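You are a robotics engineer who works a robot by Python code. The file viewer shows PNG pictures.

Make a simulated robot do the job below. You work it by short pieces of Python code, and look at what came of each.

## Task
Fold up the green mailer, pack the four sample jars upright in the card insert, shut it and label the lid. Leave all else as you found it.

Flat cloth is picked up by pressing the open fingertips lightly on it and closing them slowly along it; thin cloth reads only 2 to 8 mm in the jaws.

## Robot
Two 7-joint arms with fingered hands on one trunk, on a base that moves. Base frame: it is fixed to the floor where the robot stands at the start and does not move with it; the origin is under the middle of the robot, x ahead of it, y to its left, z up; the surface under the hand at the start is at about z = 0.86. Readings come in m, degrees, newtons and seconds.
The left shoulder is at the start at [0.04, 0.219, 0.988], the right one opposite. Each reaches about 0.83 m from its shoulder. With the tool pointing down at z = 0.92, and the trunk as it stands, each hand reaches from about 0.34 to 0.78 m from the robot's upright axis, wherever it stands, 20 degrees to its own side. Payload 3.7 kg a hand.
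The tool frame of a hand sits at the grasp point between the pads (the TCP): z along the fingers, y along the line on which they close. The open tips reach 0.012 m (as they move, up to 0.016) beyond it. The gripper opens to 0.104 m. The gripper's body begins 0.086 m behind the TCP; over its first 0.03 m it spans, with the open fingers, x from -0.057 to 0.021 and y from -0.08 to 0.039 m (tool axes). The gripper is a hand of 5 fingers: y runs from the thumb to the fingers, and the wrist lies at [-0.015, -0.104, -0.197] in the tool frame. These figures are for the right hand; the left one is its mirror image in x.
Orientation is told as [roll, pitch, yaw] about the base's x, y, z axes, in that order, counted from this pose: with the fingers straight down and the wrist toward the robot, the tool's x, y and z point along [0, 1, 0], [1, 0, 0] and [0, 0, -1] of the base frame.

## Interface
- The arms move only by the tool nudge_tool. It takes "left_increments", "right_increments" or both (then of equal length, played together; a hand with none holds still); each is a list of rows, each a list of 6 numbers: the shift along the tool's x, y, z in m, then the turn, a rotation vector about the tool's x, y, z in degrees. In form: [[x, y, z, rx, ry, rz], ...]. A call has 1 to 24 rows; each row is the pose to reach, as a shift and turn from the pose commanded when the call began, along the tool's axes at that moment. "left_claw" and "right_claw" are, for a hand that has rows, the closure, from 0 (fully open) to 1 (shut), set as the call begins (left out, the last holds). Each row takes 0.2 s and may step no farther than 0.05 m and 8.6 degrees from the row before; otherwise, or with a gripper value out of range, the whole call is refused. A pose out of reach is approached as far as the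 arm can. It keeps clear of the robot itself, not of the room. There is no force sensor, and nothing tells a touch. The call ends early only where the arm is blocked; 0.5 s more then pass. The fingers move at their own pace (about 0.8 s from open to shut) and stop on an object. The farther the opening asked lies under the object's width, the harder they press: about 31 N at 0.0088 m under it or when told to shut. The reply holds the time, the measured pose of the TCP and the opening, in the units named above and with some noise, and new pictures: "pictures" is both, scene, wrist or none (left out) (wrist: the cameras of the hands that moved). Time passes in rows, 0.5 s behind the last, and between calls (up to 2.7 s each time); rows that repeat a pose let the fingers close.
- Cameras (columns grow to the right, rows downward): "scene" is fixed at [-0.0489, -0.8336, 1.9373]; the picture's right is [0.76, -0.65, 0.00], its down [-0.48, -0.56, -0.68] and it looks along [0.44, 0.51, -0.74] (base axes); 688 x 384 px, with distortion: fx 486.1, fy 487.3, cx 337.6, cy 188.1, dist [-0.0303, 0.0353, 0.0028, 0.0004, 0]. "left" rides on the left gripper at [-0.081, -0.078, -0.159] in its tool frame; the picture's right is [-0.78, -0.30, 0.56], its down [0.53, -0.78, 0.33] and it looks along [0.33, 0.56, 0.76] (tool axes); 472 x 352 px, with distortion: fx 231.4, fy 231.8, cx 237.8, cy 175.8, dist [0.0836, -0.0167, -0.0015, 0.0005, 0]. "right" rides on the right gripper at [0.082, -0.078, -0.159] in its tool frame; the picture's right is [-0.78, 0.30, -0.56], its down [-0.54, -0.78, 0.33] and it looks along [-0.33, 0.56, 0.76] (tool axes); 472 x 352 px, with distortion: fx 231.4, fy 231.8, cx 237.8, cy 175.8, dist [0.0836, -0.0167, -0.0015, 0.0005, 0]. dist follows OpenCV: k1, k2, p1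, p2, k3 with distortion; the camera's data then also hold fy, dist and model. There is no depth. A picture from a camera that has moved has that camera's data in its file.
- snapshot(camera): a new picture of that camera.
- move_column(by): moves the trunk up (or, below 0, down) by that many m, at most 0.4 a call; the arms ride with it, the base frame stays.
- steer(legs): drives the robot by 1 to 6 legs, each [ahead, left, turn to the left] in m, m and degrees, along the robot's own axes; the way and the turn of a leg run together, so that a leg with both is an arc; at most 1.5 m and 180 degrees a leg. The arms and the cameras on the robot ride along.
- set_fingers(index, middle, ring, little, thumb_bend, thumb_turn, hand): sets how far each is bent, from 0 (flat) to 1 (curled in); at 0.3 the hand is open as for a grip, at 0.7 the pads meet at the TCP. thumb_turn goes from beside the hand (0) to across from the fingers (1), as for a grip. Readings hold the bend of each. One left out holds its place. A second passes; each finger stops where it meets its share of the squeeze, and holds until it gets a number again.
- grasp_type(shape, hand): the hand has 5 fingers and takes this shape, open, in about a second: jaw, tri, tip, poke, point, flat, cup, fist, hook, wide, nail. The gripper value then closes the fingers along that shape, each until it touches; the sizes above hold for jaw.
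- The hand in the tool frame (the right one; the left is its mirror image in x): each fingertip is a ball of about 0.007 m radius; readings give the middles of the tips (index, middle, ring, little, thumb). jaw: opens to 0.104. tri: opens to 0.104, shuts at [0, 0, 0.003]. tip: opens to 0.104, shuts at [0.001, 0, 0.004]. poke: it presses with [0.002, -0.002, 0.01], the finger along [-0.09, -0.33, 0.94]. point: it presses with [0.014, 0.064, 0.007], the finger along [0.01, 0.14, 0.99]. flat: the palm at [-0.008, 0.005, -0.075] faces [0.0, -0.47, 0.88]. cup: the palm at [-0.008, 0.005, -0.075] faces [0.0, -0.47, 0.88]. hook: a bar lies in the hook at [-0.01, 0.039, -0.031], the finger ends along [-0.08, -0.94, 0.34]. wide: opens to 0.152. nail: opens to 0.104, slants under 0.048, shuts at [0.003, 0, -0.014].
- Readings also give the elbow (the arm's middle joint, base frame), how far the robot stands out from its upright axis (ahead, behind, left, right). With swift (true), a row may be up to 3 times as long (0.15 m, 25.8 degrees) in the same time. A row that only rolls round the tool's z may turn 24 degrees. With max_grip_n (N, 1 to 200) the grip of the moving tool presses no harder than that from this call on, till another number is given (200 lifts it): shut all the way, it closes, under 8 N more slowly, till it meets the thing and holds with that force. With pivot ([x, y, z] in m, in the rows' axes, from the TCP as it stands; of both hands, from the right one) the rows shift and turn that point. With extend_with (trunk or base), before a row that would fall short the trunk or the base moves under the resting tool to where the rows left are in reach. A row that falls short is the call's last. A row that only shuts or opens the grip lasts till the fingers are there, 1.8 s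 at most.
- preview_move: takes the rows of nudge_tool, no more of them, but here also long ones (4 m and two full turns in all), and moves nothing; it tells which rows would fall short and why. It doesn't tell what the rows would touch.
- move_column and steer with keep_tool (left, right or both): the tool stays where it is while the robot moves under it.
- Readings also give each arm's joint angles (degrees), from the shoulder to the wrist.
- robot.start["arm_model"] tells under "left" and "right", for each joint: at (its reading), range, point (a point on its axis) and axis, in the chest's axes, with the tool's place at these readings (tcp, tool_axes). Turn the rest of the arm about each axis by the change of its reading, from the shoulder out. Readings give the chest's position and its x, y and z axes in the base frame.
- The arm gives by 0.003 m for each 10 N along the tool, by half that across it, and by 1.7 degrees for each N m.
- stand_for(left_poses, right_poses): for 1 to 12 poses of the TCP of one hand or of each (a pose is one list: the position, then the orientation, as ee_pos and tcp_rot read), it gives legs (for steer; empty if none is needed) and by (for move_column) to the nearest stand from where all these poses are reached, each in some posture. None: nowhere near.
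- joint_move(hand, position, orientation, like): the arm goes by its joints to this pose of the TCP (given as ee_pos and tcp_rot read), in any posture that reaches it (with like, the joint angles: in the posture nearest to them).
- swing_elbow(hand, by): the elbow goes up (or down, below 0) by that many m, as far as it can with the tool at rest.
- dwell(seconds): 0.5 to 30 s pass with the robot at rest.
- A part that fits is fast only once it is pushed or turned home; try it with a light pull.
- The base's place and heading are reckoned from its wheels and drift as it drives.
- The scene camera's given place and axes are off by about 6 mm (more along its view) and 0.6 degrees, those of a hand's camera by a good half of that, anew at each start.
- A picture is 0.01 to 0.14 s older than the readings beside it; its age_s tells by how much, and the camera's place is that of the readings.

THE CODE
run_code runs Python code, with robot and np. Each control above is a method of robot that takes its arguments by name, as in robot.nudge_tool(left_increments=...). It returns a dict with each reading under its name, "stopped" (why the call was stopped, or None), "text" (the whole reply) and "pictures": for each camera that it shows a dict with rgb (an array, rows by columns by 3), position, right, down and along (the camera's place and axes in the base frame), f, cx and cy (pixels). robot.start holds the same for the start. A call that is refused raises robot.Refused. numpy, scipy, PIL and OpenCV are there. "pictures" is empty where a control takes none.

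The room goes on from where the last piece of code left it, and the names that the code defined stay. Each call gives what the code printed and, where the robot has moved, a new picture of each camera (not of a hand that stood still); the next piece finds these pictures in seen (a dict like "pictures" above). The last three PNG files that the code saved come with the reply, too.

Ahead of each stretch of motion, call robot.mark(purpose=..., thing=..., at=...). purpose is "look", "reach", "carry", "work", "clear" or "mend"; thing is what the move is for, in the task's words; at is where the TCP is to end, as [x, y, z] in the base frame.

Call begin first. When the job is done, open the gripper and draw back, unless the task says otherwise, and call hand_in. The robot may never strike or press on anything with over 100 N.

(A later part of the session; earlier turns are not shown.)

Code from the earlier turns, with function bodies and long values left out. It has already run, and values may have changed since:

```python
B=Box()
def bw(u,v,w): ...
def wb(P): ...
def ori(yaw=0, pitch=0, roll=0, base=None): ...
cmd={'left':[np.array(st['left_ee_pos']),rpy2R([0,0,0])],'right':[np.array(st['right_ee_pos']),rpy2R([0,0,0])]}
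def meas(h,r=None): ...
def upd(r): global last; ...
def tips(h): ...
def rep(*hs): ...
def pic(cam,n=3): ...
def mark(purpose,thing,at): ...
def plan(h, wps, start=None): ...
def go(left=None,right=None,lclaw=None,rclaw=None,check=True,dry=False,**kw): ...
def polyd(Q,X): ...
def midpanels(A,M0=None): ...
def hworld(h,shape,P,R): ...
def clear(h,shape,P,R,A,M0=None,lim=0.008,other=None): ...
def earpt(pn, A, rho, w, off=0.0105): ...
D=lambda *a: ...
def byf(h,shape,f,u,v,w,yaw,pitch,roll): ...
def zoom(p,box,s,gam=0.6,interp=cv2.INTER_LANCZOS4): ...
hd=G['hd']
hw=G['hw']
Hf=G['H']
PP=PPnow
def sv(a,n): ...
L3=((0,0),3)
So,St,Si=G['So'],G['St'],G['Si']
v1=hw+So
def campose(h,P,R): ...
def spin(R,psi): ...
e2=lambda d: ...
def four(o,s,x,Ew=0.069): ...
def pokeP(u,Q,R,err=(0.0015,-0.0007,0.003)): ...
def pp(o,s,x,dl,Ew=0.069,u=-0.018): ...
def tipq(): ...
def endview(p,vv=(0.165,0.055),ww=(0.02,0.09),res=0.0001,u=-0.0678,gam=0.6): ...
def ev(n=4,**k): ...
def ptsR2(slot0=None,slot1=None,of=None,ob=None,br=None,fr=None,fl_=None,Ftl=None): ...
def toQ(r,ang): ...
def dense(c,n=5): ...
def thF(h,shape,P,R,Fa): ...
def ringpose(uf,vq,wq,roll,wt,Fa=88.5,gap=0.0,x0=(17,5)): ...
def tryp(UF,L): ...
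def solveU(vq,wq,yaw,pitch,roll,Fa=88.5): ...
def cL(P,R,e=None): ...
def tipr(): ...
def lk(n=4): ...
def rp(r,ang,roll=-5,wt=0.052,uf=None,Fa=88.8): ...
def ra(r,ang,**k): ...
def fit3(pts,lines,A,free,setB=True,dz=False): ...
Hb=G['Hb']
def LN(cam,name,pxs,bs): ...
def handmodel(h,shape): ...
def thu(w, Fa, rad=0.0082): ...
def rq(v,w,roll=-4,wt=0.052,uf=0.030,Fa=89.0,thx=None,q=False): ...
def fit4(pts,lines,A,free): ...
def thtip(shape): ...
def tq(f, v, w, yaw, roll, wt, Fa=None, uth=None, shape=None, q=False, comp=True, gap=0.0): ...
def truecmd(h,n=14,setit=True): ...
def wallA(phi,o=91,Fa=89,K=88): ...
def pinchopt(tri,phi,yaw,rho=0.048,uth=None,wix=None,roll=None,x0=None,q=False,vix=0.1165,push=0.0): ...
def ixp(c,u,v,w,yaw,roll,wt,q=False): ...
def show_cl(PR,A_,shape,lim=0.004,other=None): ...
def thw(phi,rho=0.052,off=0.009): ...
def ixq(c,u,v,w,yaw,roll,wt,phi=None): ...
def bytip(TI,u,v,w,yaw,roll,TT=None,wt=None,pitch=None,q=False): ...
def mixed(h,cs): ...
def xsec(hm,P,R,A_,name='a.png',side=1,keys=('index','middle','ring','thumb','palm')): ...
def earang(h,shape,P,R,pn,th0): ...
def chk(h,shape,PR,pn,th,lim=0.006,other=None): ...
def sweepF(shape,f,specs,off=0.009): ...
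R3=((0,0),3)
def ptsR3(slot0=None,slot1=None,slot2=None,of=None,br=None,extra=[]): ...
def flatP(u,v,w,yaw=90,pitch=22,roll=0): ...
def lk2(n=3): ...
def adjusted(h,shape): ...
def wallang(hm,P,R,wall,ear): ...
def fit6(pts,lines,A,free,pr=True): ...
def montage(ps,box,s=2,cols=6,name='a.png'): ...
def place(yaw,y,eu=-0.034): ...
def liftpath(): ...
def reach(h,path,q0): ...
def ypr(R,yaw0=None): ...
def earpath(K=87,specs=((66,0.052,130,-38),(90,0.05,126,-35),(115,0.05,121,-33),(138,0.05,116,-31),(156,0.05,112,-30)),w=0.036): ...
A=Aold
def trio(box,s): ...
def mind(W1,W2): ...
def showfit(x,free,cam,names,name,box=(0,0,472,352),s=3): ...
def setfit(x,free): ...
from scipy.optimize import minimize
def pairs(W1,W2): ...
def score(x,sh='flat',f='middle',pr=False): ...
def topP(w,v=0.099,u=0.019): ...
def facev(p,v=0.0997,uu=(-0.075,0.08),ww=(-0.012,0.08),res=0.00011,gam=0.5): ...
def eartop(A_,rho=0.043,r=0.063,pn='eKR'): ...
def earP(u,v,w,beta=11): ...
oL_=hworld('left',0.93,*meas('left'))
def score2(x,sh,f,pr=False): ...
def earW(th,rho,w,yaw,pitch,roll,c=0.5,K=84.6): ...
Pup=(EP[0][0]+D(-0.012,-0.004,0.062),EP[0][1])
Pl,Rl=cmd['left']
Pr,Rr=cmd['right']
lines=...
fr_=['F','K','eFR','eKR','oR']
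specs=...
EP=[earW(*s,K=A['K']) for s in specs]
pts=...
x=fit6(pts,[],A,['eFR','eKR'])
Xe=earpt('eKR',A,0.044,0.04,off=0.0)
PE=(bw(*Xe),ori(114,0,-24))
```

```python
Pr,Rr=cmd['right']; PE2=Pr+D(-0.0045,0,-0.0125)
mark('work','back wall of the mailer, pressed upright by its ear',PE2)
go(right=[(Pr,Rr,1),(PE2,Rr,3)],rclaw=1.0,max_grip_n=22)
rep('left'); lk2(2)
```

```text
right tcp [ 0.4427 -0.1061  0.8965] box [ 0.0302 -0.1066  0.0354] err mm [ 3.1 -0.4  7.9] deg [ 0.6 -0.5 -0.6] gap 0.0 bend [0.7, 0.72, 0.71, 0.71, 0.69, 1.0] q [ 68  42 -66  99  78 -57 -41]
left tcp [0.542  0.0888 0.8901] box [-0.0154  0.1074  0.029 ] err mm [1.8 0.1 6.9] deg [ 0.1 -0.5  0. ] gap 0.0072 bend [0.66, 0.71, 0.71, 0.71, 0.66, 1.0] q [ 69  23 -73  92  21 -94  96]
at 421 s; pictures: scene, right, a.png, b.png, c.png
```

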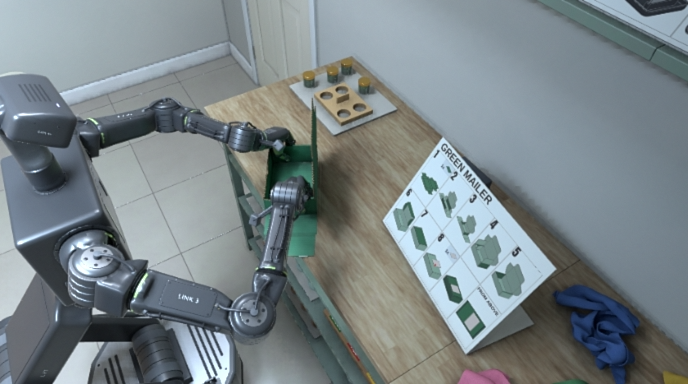

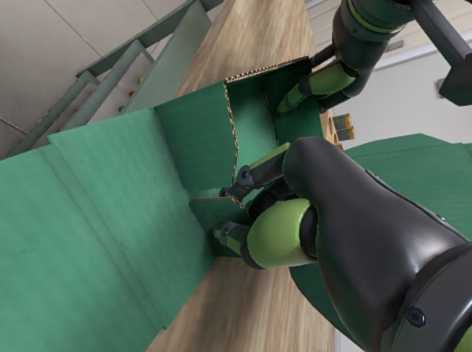

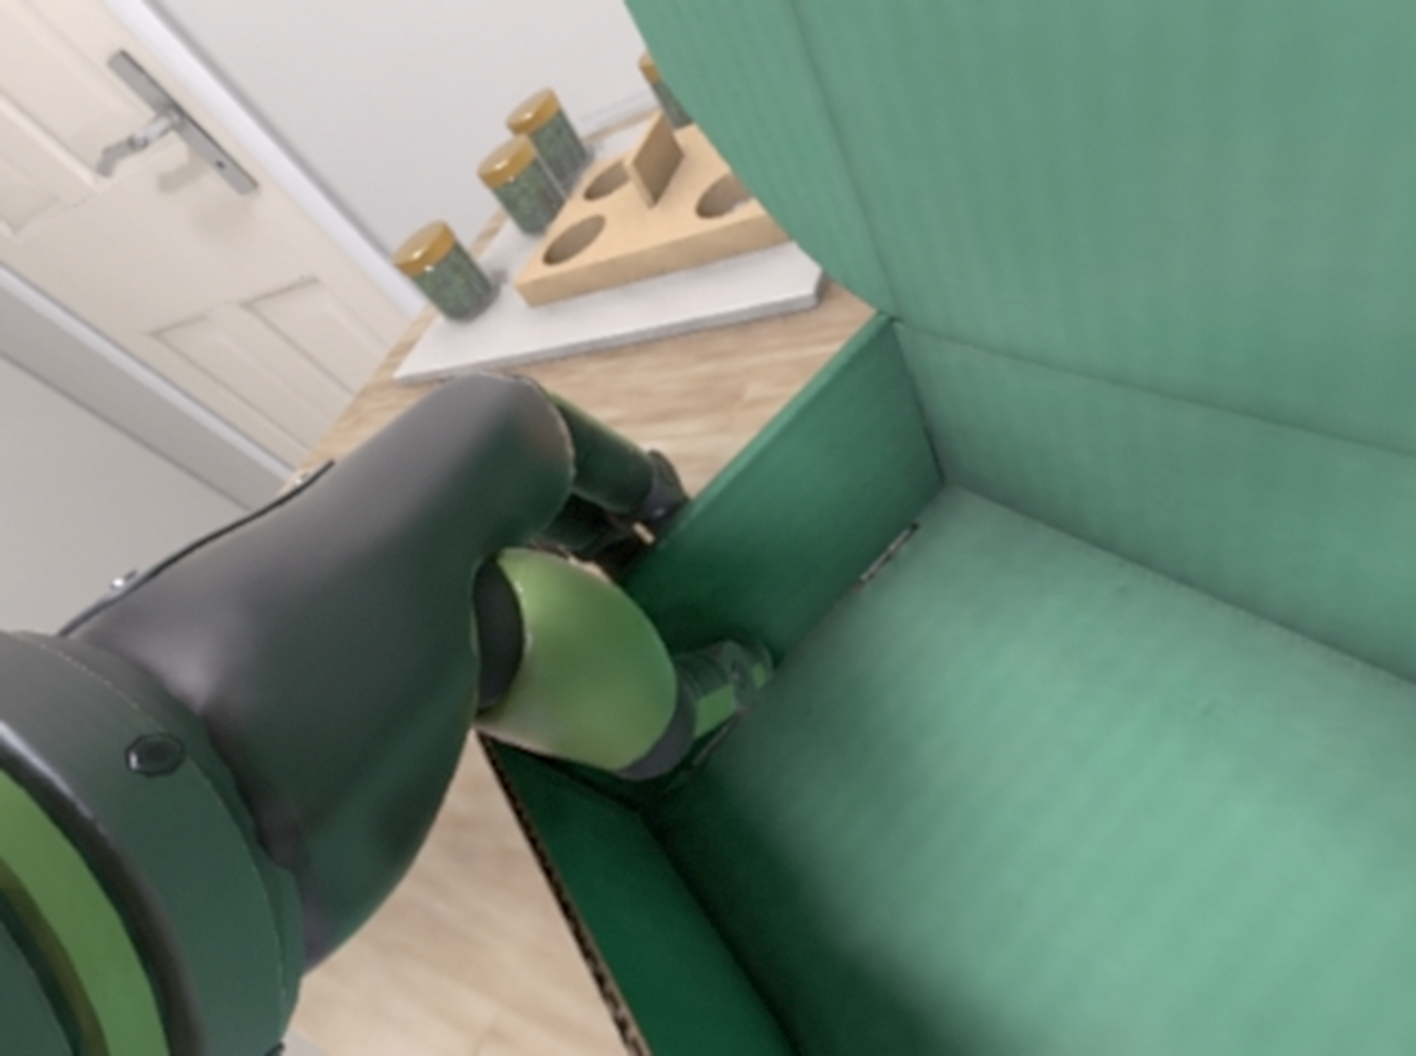

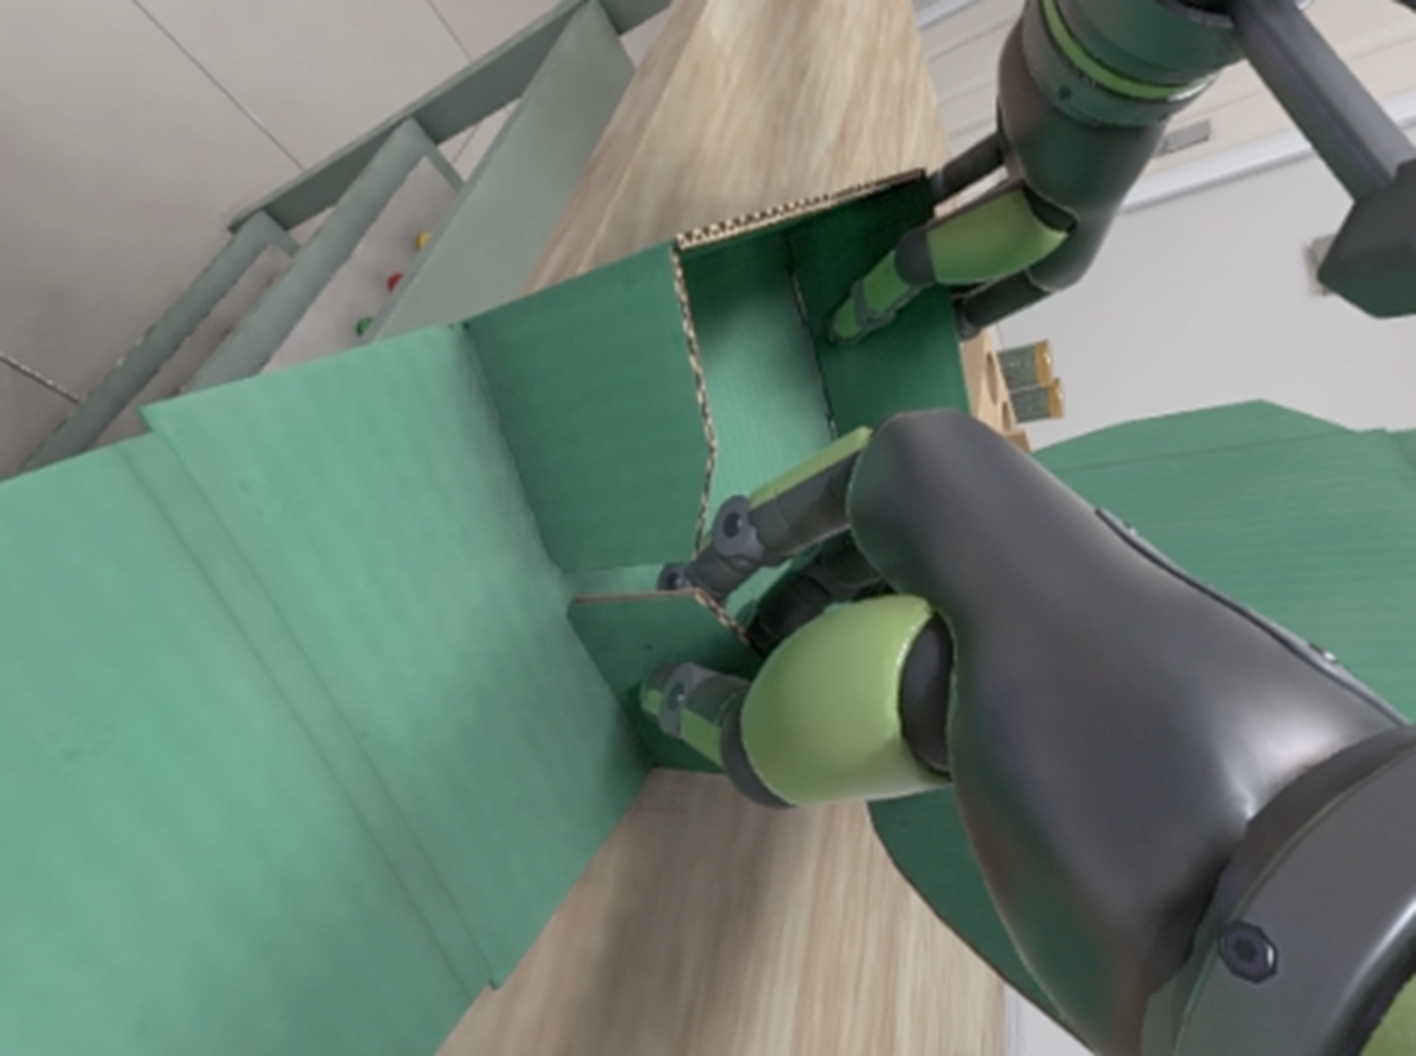

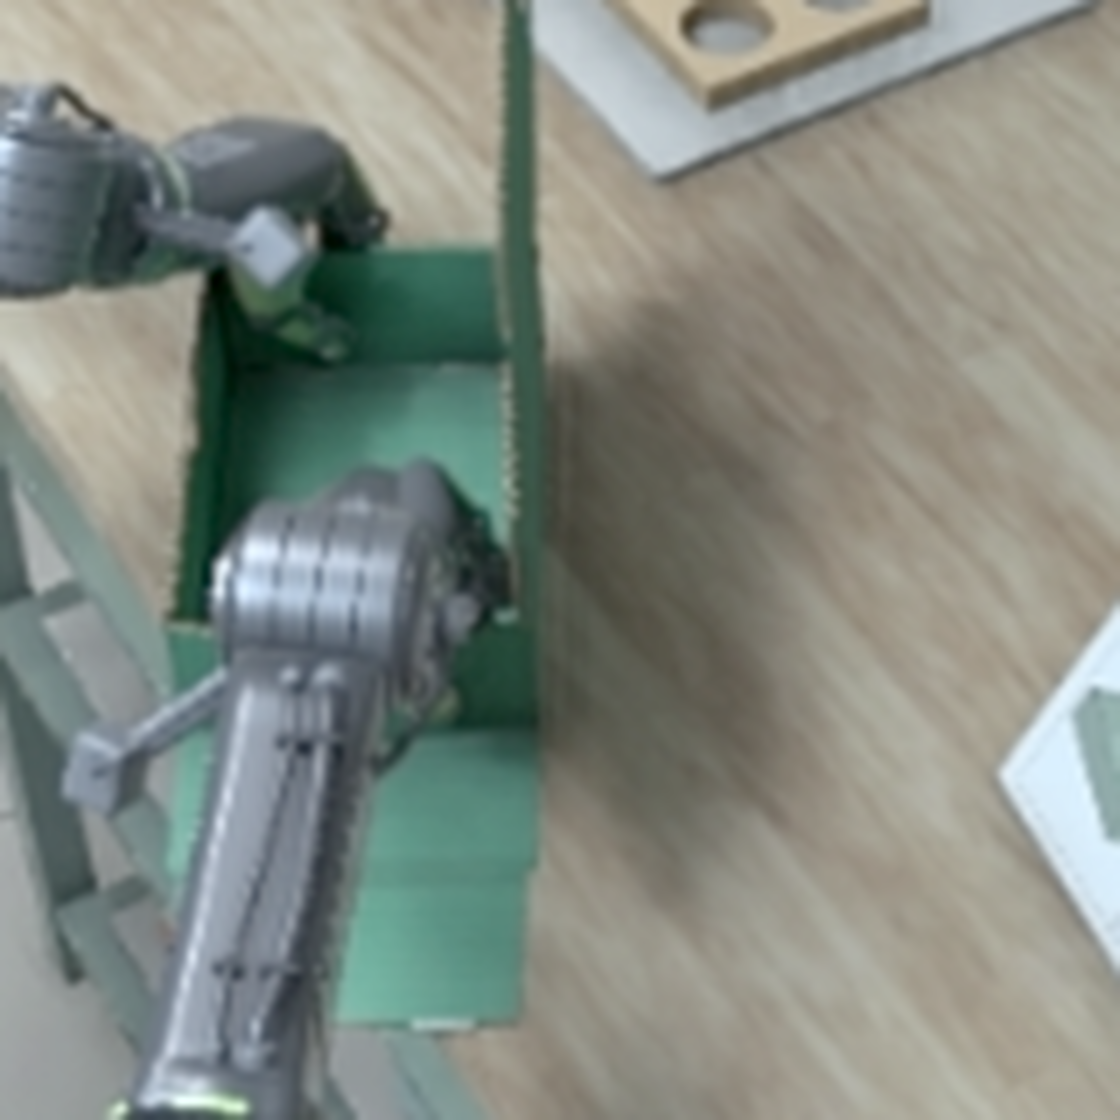

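```python
B.c=np.array([0.4877,-0.0005,0.8611]); B.yaw=-39.0; A.update(K=90.5,F=89,eKR=88,eFR=84)
oL_=hworld('left',0.93,*meas('left')); print(np.round([wb(t) for t in tips('left')],4))
def topJ(w,v=0.0995,u=0.018): return byf('right',1.0,'index',u,v,w,82,48,-13)
Pr,Rr=cmd['right']
W1=[(Pr+D(0.003,0,0.008),Rr,1),(Pr+D(0.0,0,0.03),Rr,1),(Pr+D(-0.006,0.004,0.058),ori(110,6,-23),1)]
Pm=byf('right',1.0,'index',0.012,-0.01,0.095,92,34,-17)
W2=[(*Pm,4),(*topJ(0.087),3)]
for P,R in plan('right',W1): print(clear('right',0.62,P,R,A,lim=0.005)[:3])
for P,R in plan('right',W2,start=W1[-1][:2]): print(pairs(hworld('right',1.0,P,R),oL_)[0],clear('right',1.0,P,R,A,lim=0.01)[:3])
```

```text
[[-0.0016  0.1117  0.0306]
 [-0.0202  0.1124  0.0239]
 [-0.0367  0.1184  0.0245]
 [-0.0515  0.1267  0.0334]
 [-0.017   0.0942  0.0258]]
[]
[]
[]
(21.1, 'palm5', 'cam0') [(7, 'little11', 'lid')]
(7.4, 'palm0', 'cam0') [(6, 'little11', 'lid')]
(-6.9, 'palm0', 'cam0') [(7, 'little11', 'lid')]
(-18.2, 'palm0', 'cam0') [(8, 'little11', 'lid')]
(-13.8, 'palm1', 'cam0') [(6, 'little11', 'lid')]
(0.2, 'palm2', 'cam0') [(4, 'little11', 'lid')]
(2.5, 'wrist0', 'cam0') [(3, 'little11', 'lid'), (9, 'thumb15', 'iL'), (9, 'thumb15', 'sL')]
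at 421 s; pictures: none, as the robot has not moved
```

```python
pnA=midpanels(A)
def clr(P,R,sh,skip=()):
    W=hworld('right',sh,P,R); d=[pairs(W,oL_)[0][0]-3]
    for k,v in W.items():
        for n in ('K','lid','fL','fR','tuck','F','eKR','eFR','iL','sL','base','oR'):
            if (k,n) in skip: continue
            d.append((polyd(pnA[n],v[:,:3])-v[:,3]-0.0015).min()*1000+(3 if n in('lid','fL','fR','tuck') else 0))
    return np.array(d)
prevx=np.array([22,90,110,6,-23.]); goal=np.array([16,84,82,50,-13.]); sols=[]
for i,v in enumerate((-0.075,-0.045,-0.015,0.015,0.045,0.075)):
    t=(i+1)/7; ref=0.5*(prevx*(1-t)+goal*t)+0.5*(sols[-1] if sols else prevx)
    def f_(x):
        d=np.minimum(clr(*byf('right',1.0,'index',x[0]/1000,v,x[1]/1000,*x[2:]),1.0),14); return np.log(np.exp(-d/1.0).sum())+0.004*np.sum((x-ref)**2*[0.5,0.2,1,1,1])
    s_=minimize(f_,ref,method='Nelder-Mead',options=dict(maxfev=130,initial_simplex=np.array([ref]+[ref+k*e for k,e in zip((5,-15,6,6,-6),np.eye(5))]))); sols.append(s_.x)
    P,R=byf('right',1.0,'index',s_.x[0]/1000,v,s_.x[1]/1000,*s_.x[2:]); print(v,np.round(s_.x),pairs(hworld('right',1.0,P,R),oL_)[0],clear('right',1.0,P,R,A,lim=0.012)[:3])
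```

```text
-0.075 [ 15.  85. 109.  12. -25.] (16.3, 'palm5', 'cam0') [(10, 'little11', 'lid')]
-0.045 [ 12.  63. 107.  21. -24.] (15.5, 'palm5', 'cam0') [(10, 'little11', 'lid')]
-0.015 [ 11.  54. 103.  25. -23.] (15.7, 'palm5', 'cam0') [(10, 'little11', 'lid')]
0.015 [ 10.  55.  99.  30. -21.] (16.0, 'palm6', 'cam0') [(10, 'little11', 'lid')]
0.045 [ 10.  61.  94.  36. -20.] (16.4, 'palm7', 'cam0') [(10, 'little11', 'lid')]
0.075 [ 10.  73.  90.  44. -17.] (15.3, 'index3', 'palm2') [(9, 'little11', 'lid')]
at 421 s; pictures: none, as the robot has not moved
```

```python
def topJ(w,v=0.0995,u=0.013): return byf('right',1.0,'index',u,v,w,86,48,-14)
WP=[byf('right',1.0,'index',x[0]/1000,v,x[1]/1000,*x[2:]) for v,x in zip((-0.075,-0.045,-0.015,0.015,0.045,0.075),sols)]
W1=[(Pr+D(0.003,0,0.008),Rr,1),(Pr+D(0.0,0.003,0.03),Rr,1),(WP[0][0]+D(0,-0.012,0.0),WP[0][1],2)]
W2=[(*p,1) for p in WP[1:]]+[(*topJ(0.085),1)]
for P,R in plan('right',W1): print(pairs(hworld('right',0.65,P,R),oL_)[0],clear('right',0.65,P,R,A,lim=0.008)[:3])
W2=[(*WP[1],2)]+W2[1:]
for P,R in plan('right',W2,start=W1[-1][:2]): print(pairs(hworld('right',1.0,P,R),oL_)[0],clear('right',1.0,P,R,A,lim=0.008)[:3])
print(clear('right',1.0,*topJ(0.0745),A,lim=0.008),pairs(hworld('right',1.0,*topJ(0.0745)),oL_)[:2])
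mark('clear','back-right ear of the mailer',W1[-1][0])
go(right=W1,rclaw=0.65,max_grip_n=200)
mark('reach','top of the left wall of the mailer',topJ(0.085)[0])
go(right=W2,rclaw=1.0)
print(np.round([wb(t) for t in tips('right')],4)); lk2(3)
```

```text
(59.7, 'palm15', 'cam0') []
(42.6, 'palm15', 'cam0') []
(33.2, 'palm10', 'cam0') []
(27.2, 'palm10', 'cam0') []
(18.5, 'palm5', 'cam0') []
(15.5, 'palm5', 'cam0') []
(15.7, 'palm5', 'cam0') []
(16.0, 'palm6', 'cam0') []
(16.4, 'palm7', 'cam0') []
(15.3, 'index3', 'palm2') []
(5.5, 'wrist0', 'cam0') [(7, 'little11', 'lid'), (7, 'thumb15', 'iL'), (7, 'thumb15', 'sL')]
[(-1, 'index11', 'iL'), (-1, 'index11', 'sL'), (3, 'index11', 'oL'), (3, 'middle11', 'iL'), (3, 'middle11', 'sL'), (4, 'thumb15', 'iL'), (4, 'thumb15', 'sL'), (7, 'little11', 'lid'), (7, 'middle11', 'oL')] [(6.7, 'index4', 'palm1'), (9.6, 'palm0', 'palm3')]
right tcp [ 0.4436 -0.0855  0.9545] box [ 0.0192 -0.0938  0.0934] err mm [-0.2 -0.4  0.6] deg [0.1 0.1 0.1] gap 0.0367 bend [0.56, 0.56, 0.57, 0.57, 0.55, 1.0] q [ 68  44 -61 103  80 -52 -33]
right tcp [0.5573 0.0593 0.947 ] box [0.0165 0.0903 0.0859] err mm [ 0.   1.2 -0.2] deg [-0.1  0.1  0.1] gap 0.0 bend [0.7, 0.71, 0.71, 0.71, 0.7, 1.0] q [ 49  14 -49  84  41 -22  -6]
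[[0.0124 0.0967 0.086 ]
 [0.0288 0.0925 0.0866]
 [0.0432 0.0863 0.0931]
 [0.0545 0.0749 0.1052]
 [0.0165 0.0878 0.0795]]
at 424 s; pictures: scene, right, a.png, b.png, c.png
```

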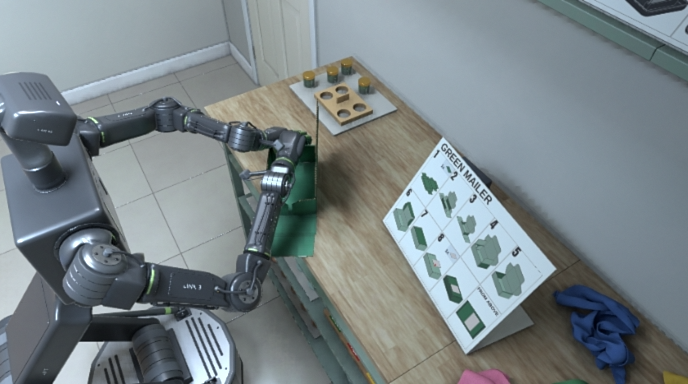

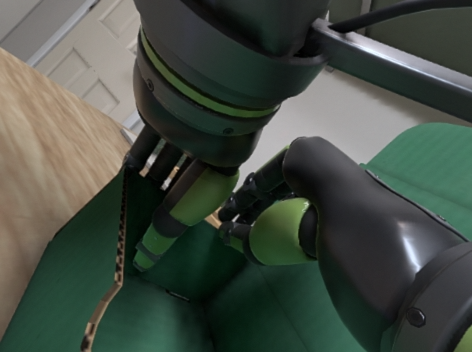

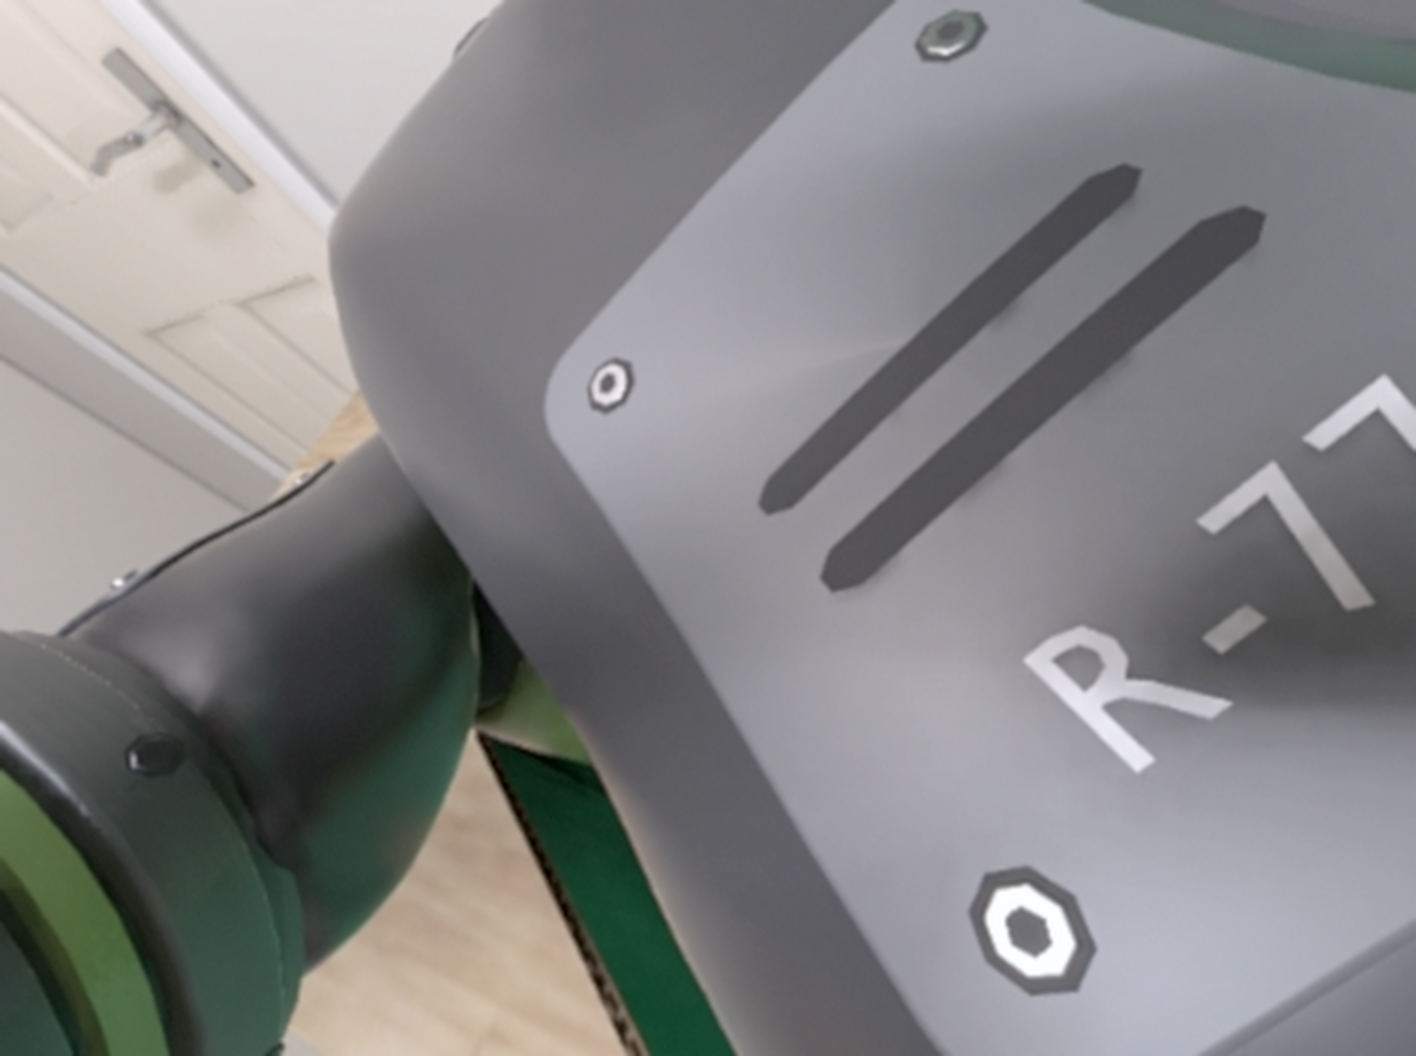

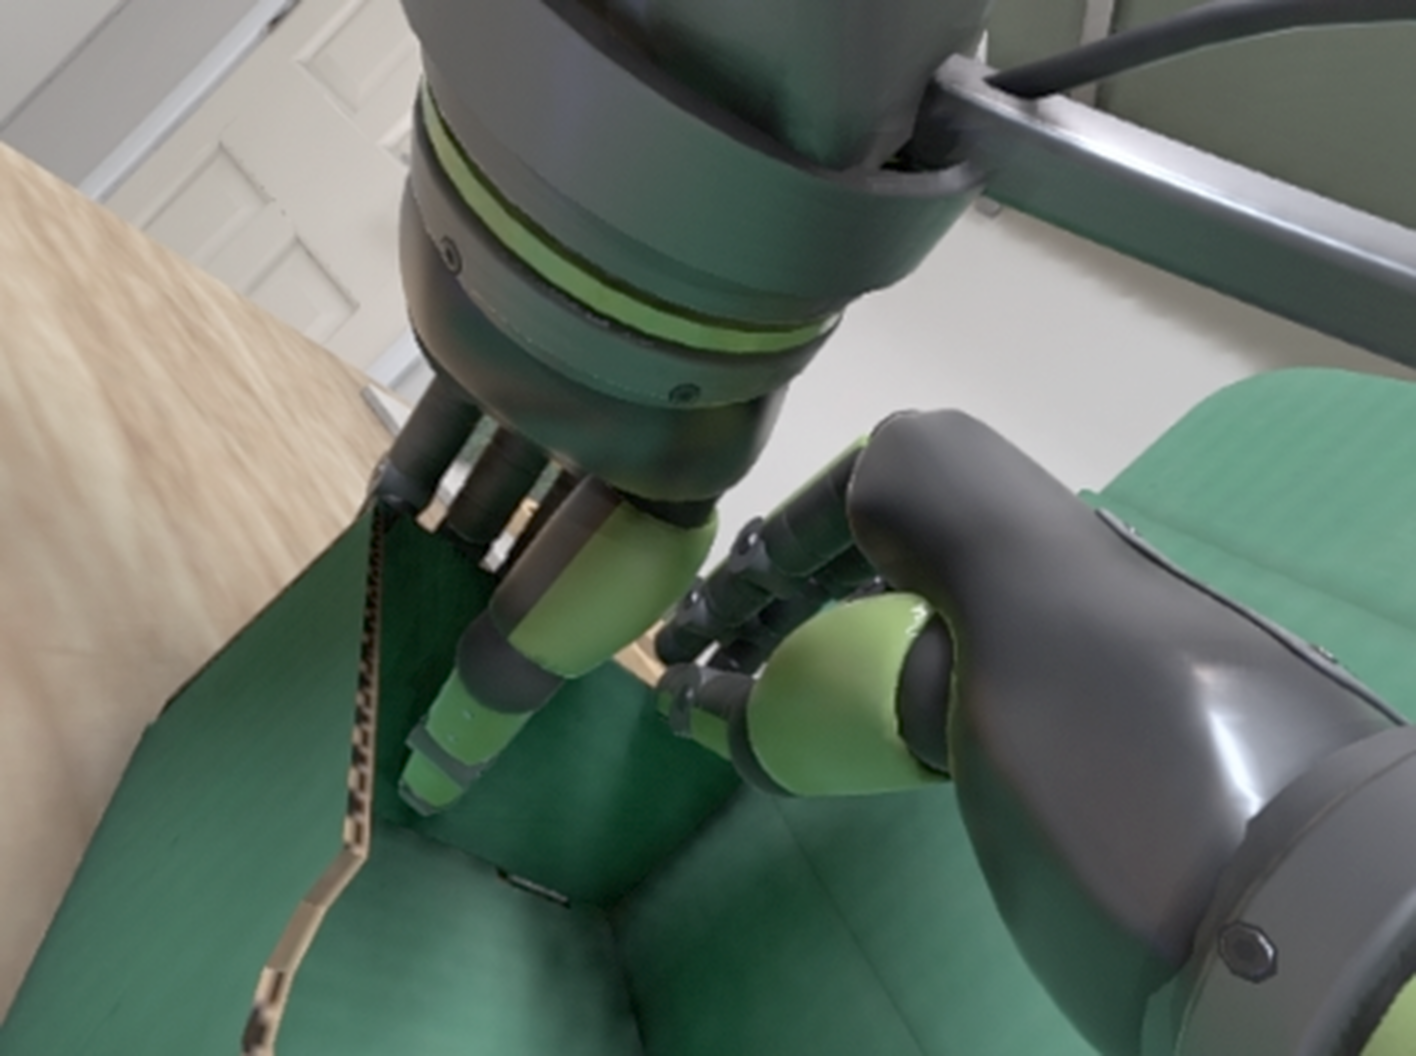

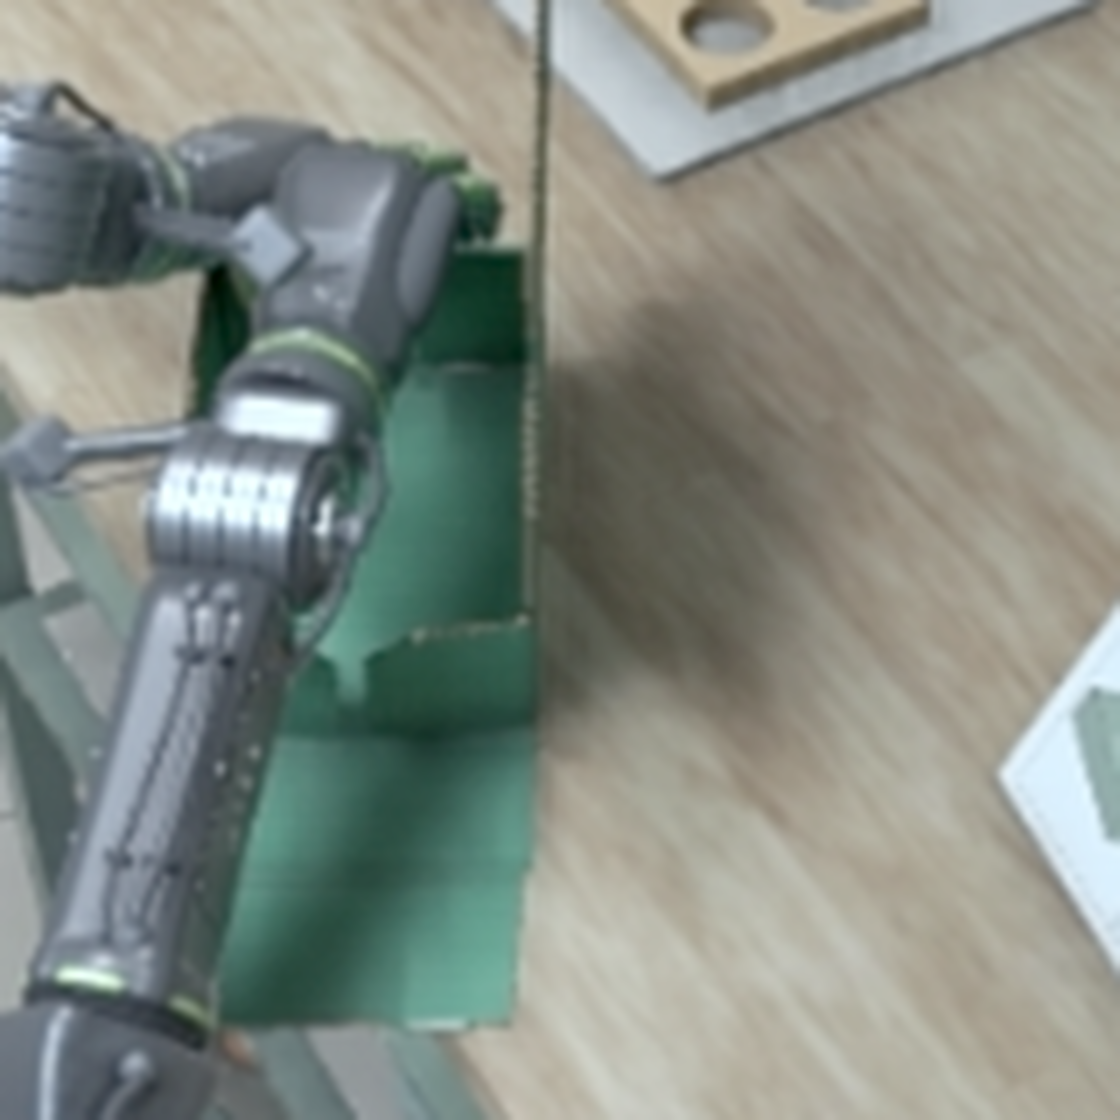

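```python
Rref=pic('right',10); Sref=PP['scene']
mark('work','top of the left wall of the mailer',topJ(0.062,v=0.103)[0])
go(right=[(*topJ(0.075,v=0.1025),1),(*topJ(0.0615,v=0.1015),2)])
rep('left'); print(np.round([wb(t) for t in tips('right')],4)); print(np.round([wb(t) for t in tips('left')],4))
PP['right']=pic('right',10); PP['scene']=pic('scene',8)
sv(np.vstack([facev(p,uu=(-0.03,0.08),ww=(-0.014,0.014),gam=0.35,res=0.00008) for p in (Rref,PP['right'])]),'a.png'); sv(zoom(PP['right'],(90,120,290,340),5,0.5),'b.png')
```

```text
right tcp [0.5586 0.0582 0.9355] box [0.0182 0.0902 0.0744] err mm [ 1.7 -0.9 11.8] deg [ 1.5 -0.2 -0.2] gap 0.0 bend [0.66, 0.72, 0.72, 0.72, 0.75, 1.0] q [ 48  14 -50  83  41 -18  -7]
left tcp [0.542  0.0891 0.8897] box [-0.0142  0.1038  0.0286] err mm [1.6 0.3 6.5] deg [-0.  -0.5 -0.1] gap 0.0071 bend [0.66, 0.71, 0.71, 0.71, 0.66, 1.0] q [ 69  23 -73  92  21 -94  96]
[[0.0123 0.1003 0.0763]
 [0.029  0.088  0.0729]
 [0.045  0.0835 0.0782]
 [0.0562 0.0722 0.0903]
 [0.0182 0.0918 0.0794]]
[[-0.0018  0.1119  0.0301]
 [-0.0204  0.1127  0.0235]
 [-0.0369  0.1186  0.0241]
 [-0.0516  0.127   0.033 ]
 [-0.0171  0.0932  0.0243]]
at 425 s; pictures: scene, right, a.png, b.png
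```

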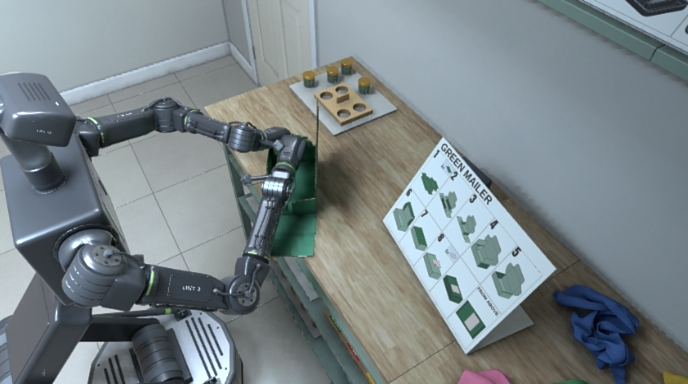

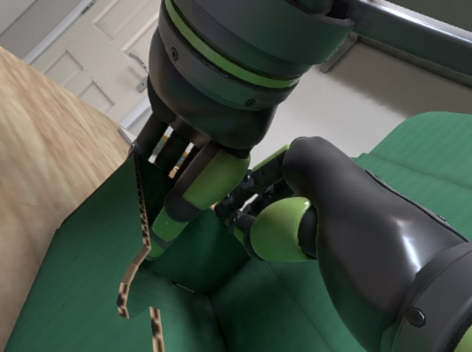

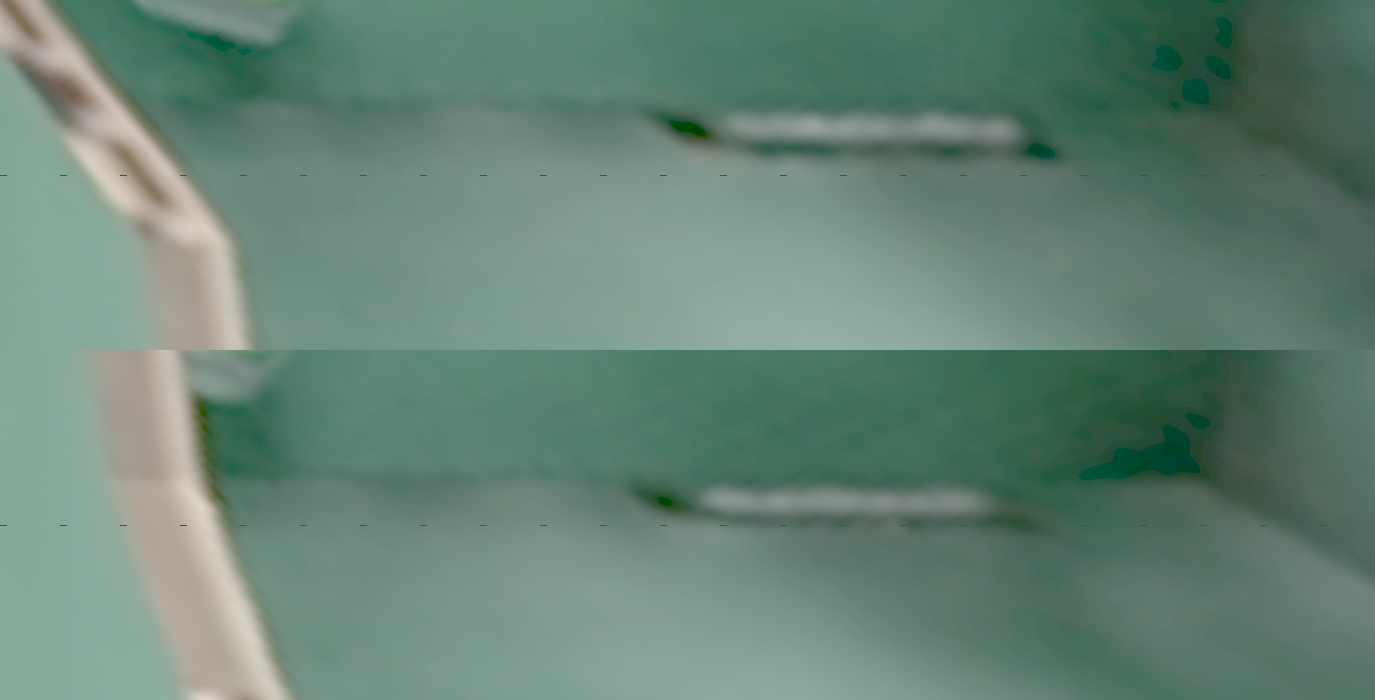

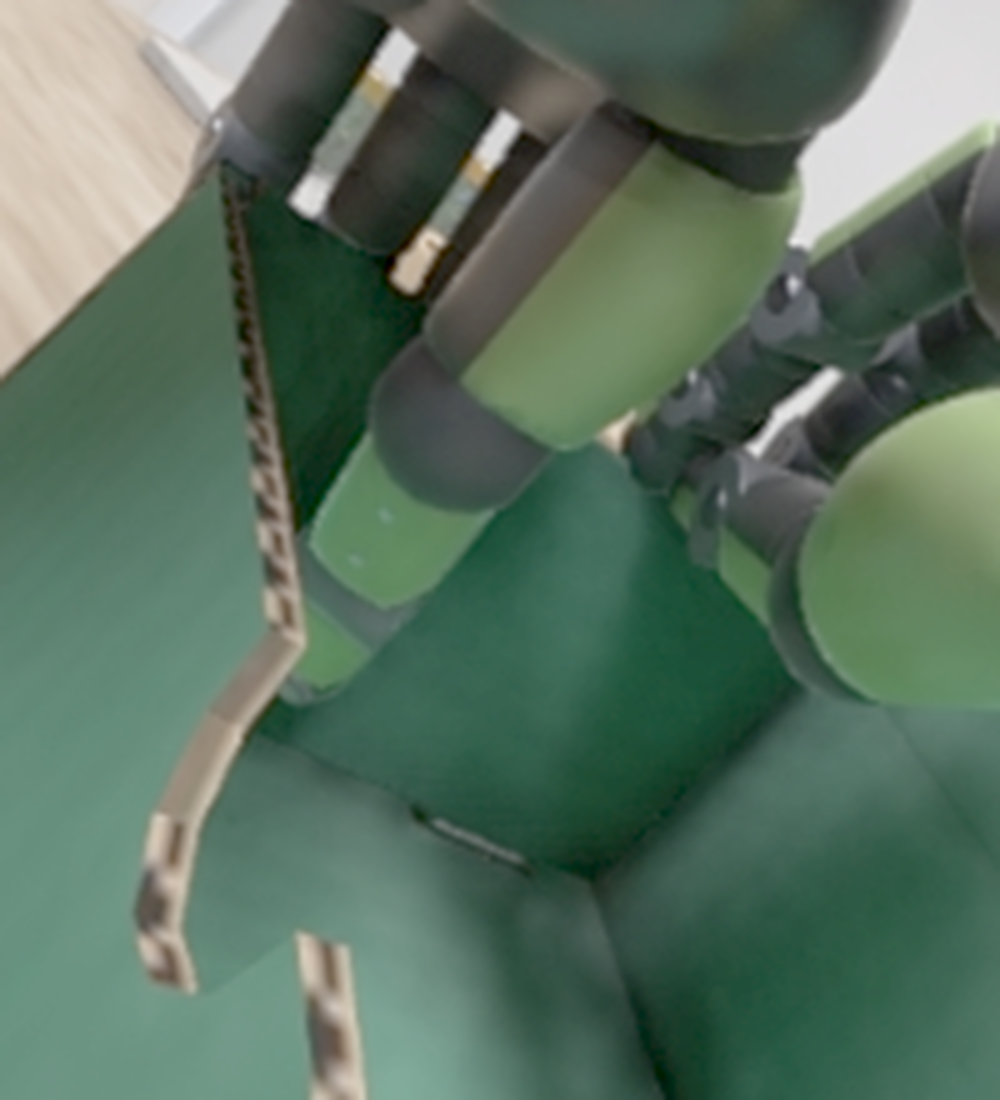

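```python
Pl,Rl=cmd['left']; R425=PP['right']
mark('clear','left wall of the mailer',Pl+[0,0,0.007])
go(left=[(Pl+[0,0,0.003],Rl,1),(Pl+D(0.001,0,0.007),Rl,2)],lclaw=0.74,max_grip_n=200)
rep('right'); print(np.round([wb(t) for t in tips('right')],4)); print(np.round([wb(t) for t in tips('left')],4))
PP['right']=pic('right',10); PP['scene']=pic('scene',8)
sv(np.vstack([facev(p,uu=(-0.03,0.08),ww=(-0.014,0.014),gam=0.35,res=0.00008) for p in (Rref,R425,PP['right'])]),'a.png'); sv(zoom(PP['right'],(90,120,290,340),5,0.5),'b.png')
```

```text
left tcp [0.5403 0.0897 0.8907] box [-0.0159  0.1032  0.0296] err mm [-1.1 -0.3  0.5] deg [-0.1 -0.  -0.2] gap 0.0265 bend [0.59, 0.6, 0.61, 0.6, 0.59, 1.0] q [ 69  23 -73  92  21 -94  96]
right tcp [0.5593 0.0578 0.934 ] box [0.019  0.0904 0.0729] err mm [ 2.5 -0.7 10.3] deg [ 1.3 -0.4 -0.1] gap 0.0 bend [0.64, 0.72, 0.72, 0.72, 0.71, 1.0] q [ 48  14 -50  83  41 -18  -7]
[[0.013  0.1033 0.0746]
 [0.0305 0.0895 0.071 ]
 [0.0458 0.0836 0.0768]
 [0.057  0.0724 0.0889]
 [0.0189 0.092  0.0779]]
[[-1.000e-04  1.184e-01  3.110e-02]
 [-1.360e-02  1.266e-01  2.780e-02]
 [-3.060e-02  1.338e-01  2.880e-02]
 [-4.520e-02  1.426e-01  3.820e-02]
 [-2.390e-02  8.420e-02  2.180e-02]]
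at 426 s; pictures: scene, left, a.png, b.png
```

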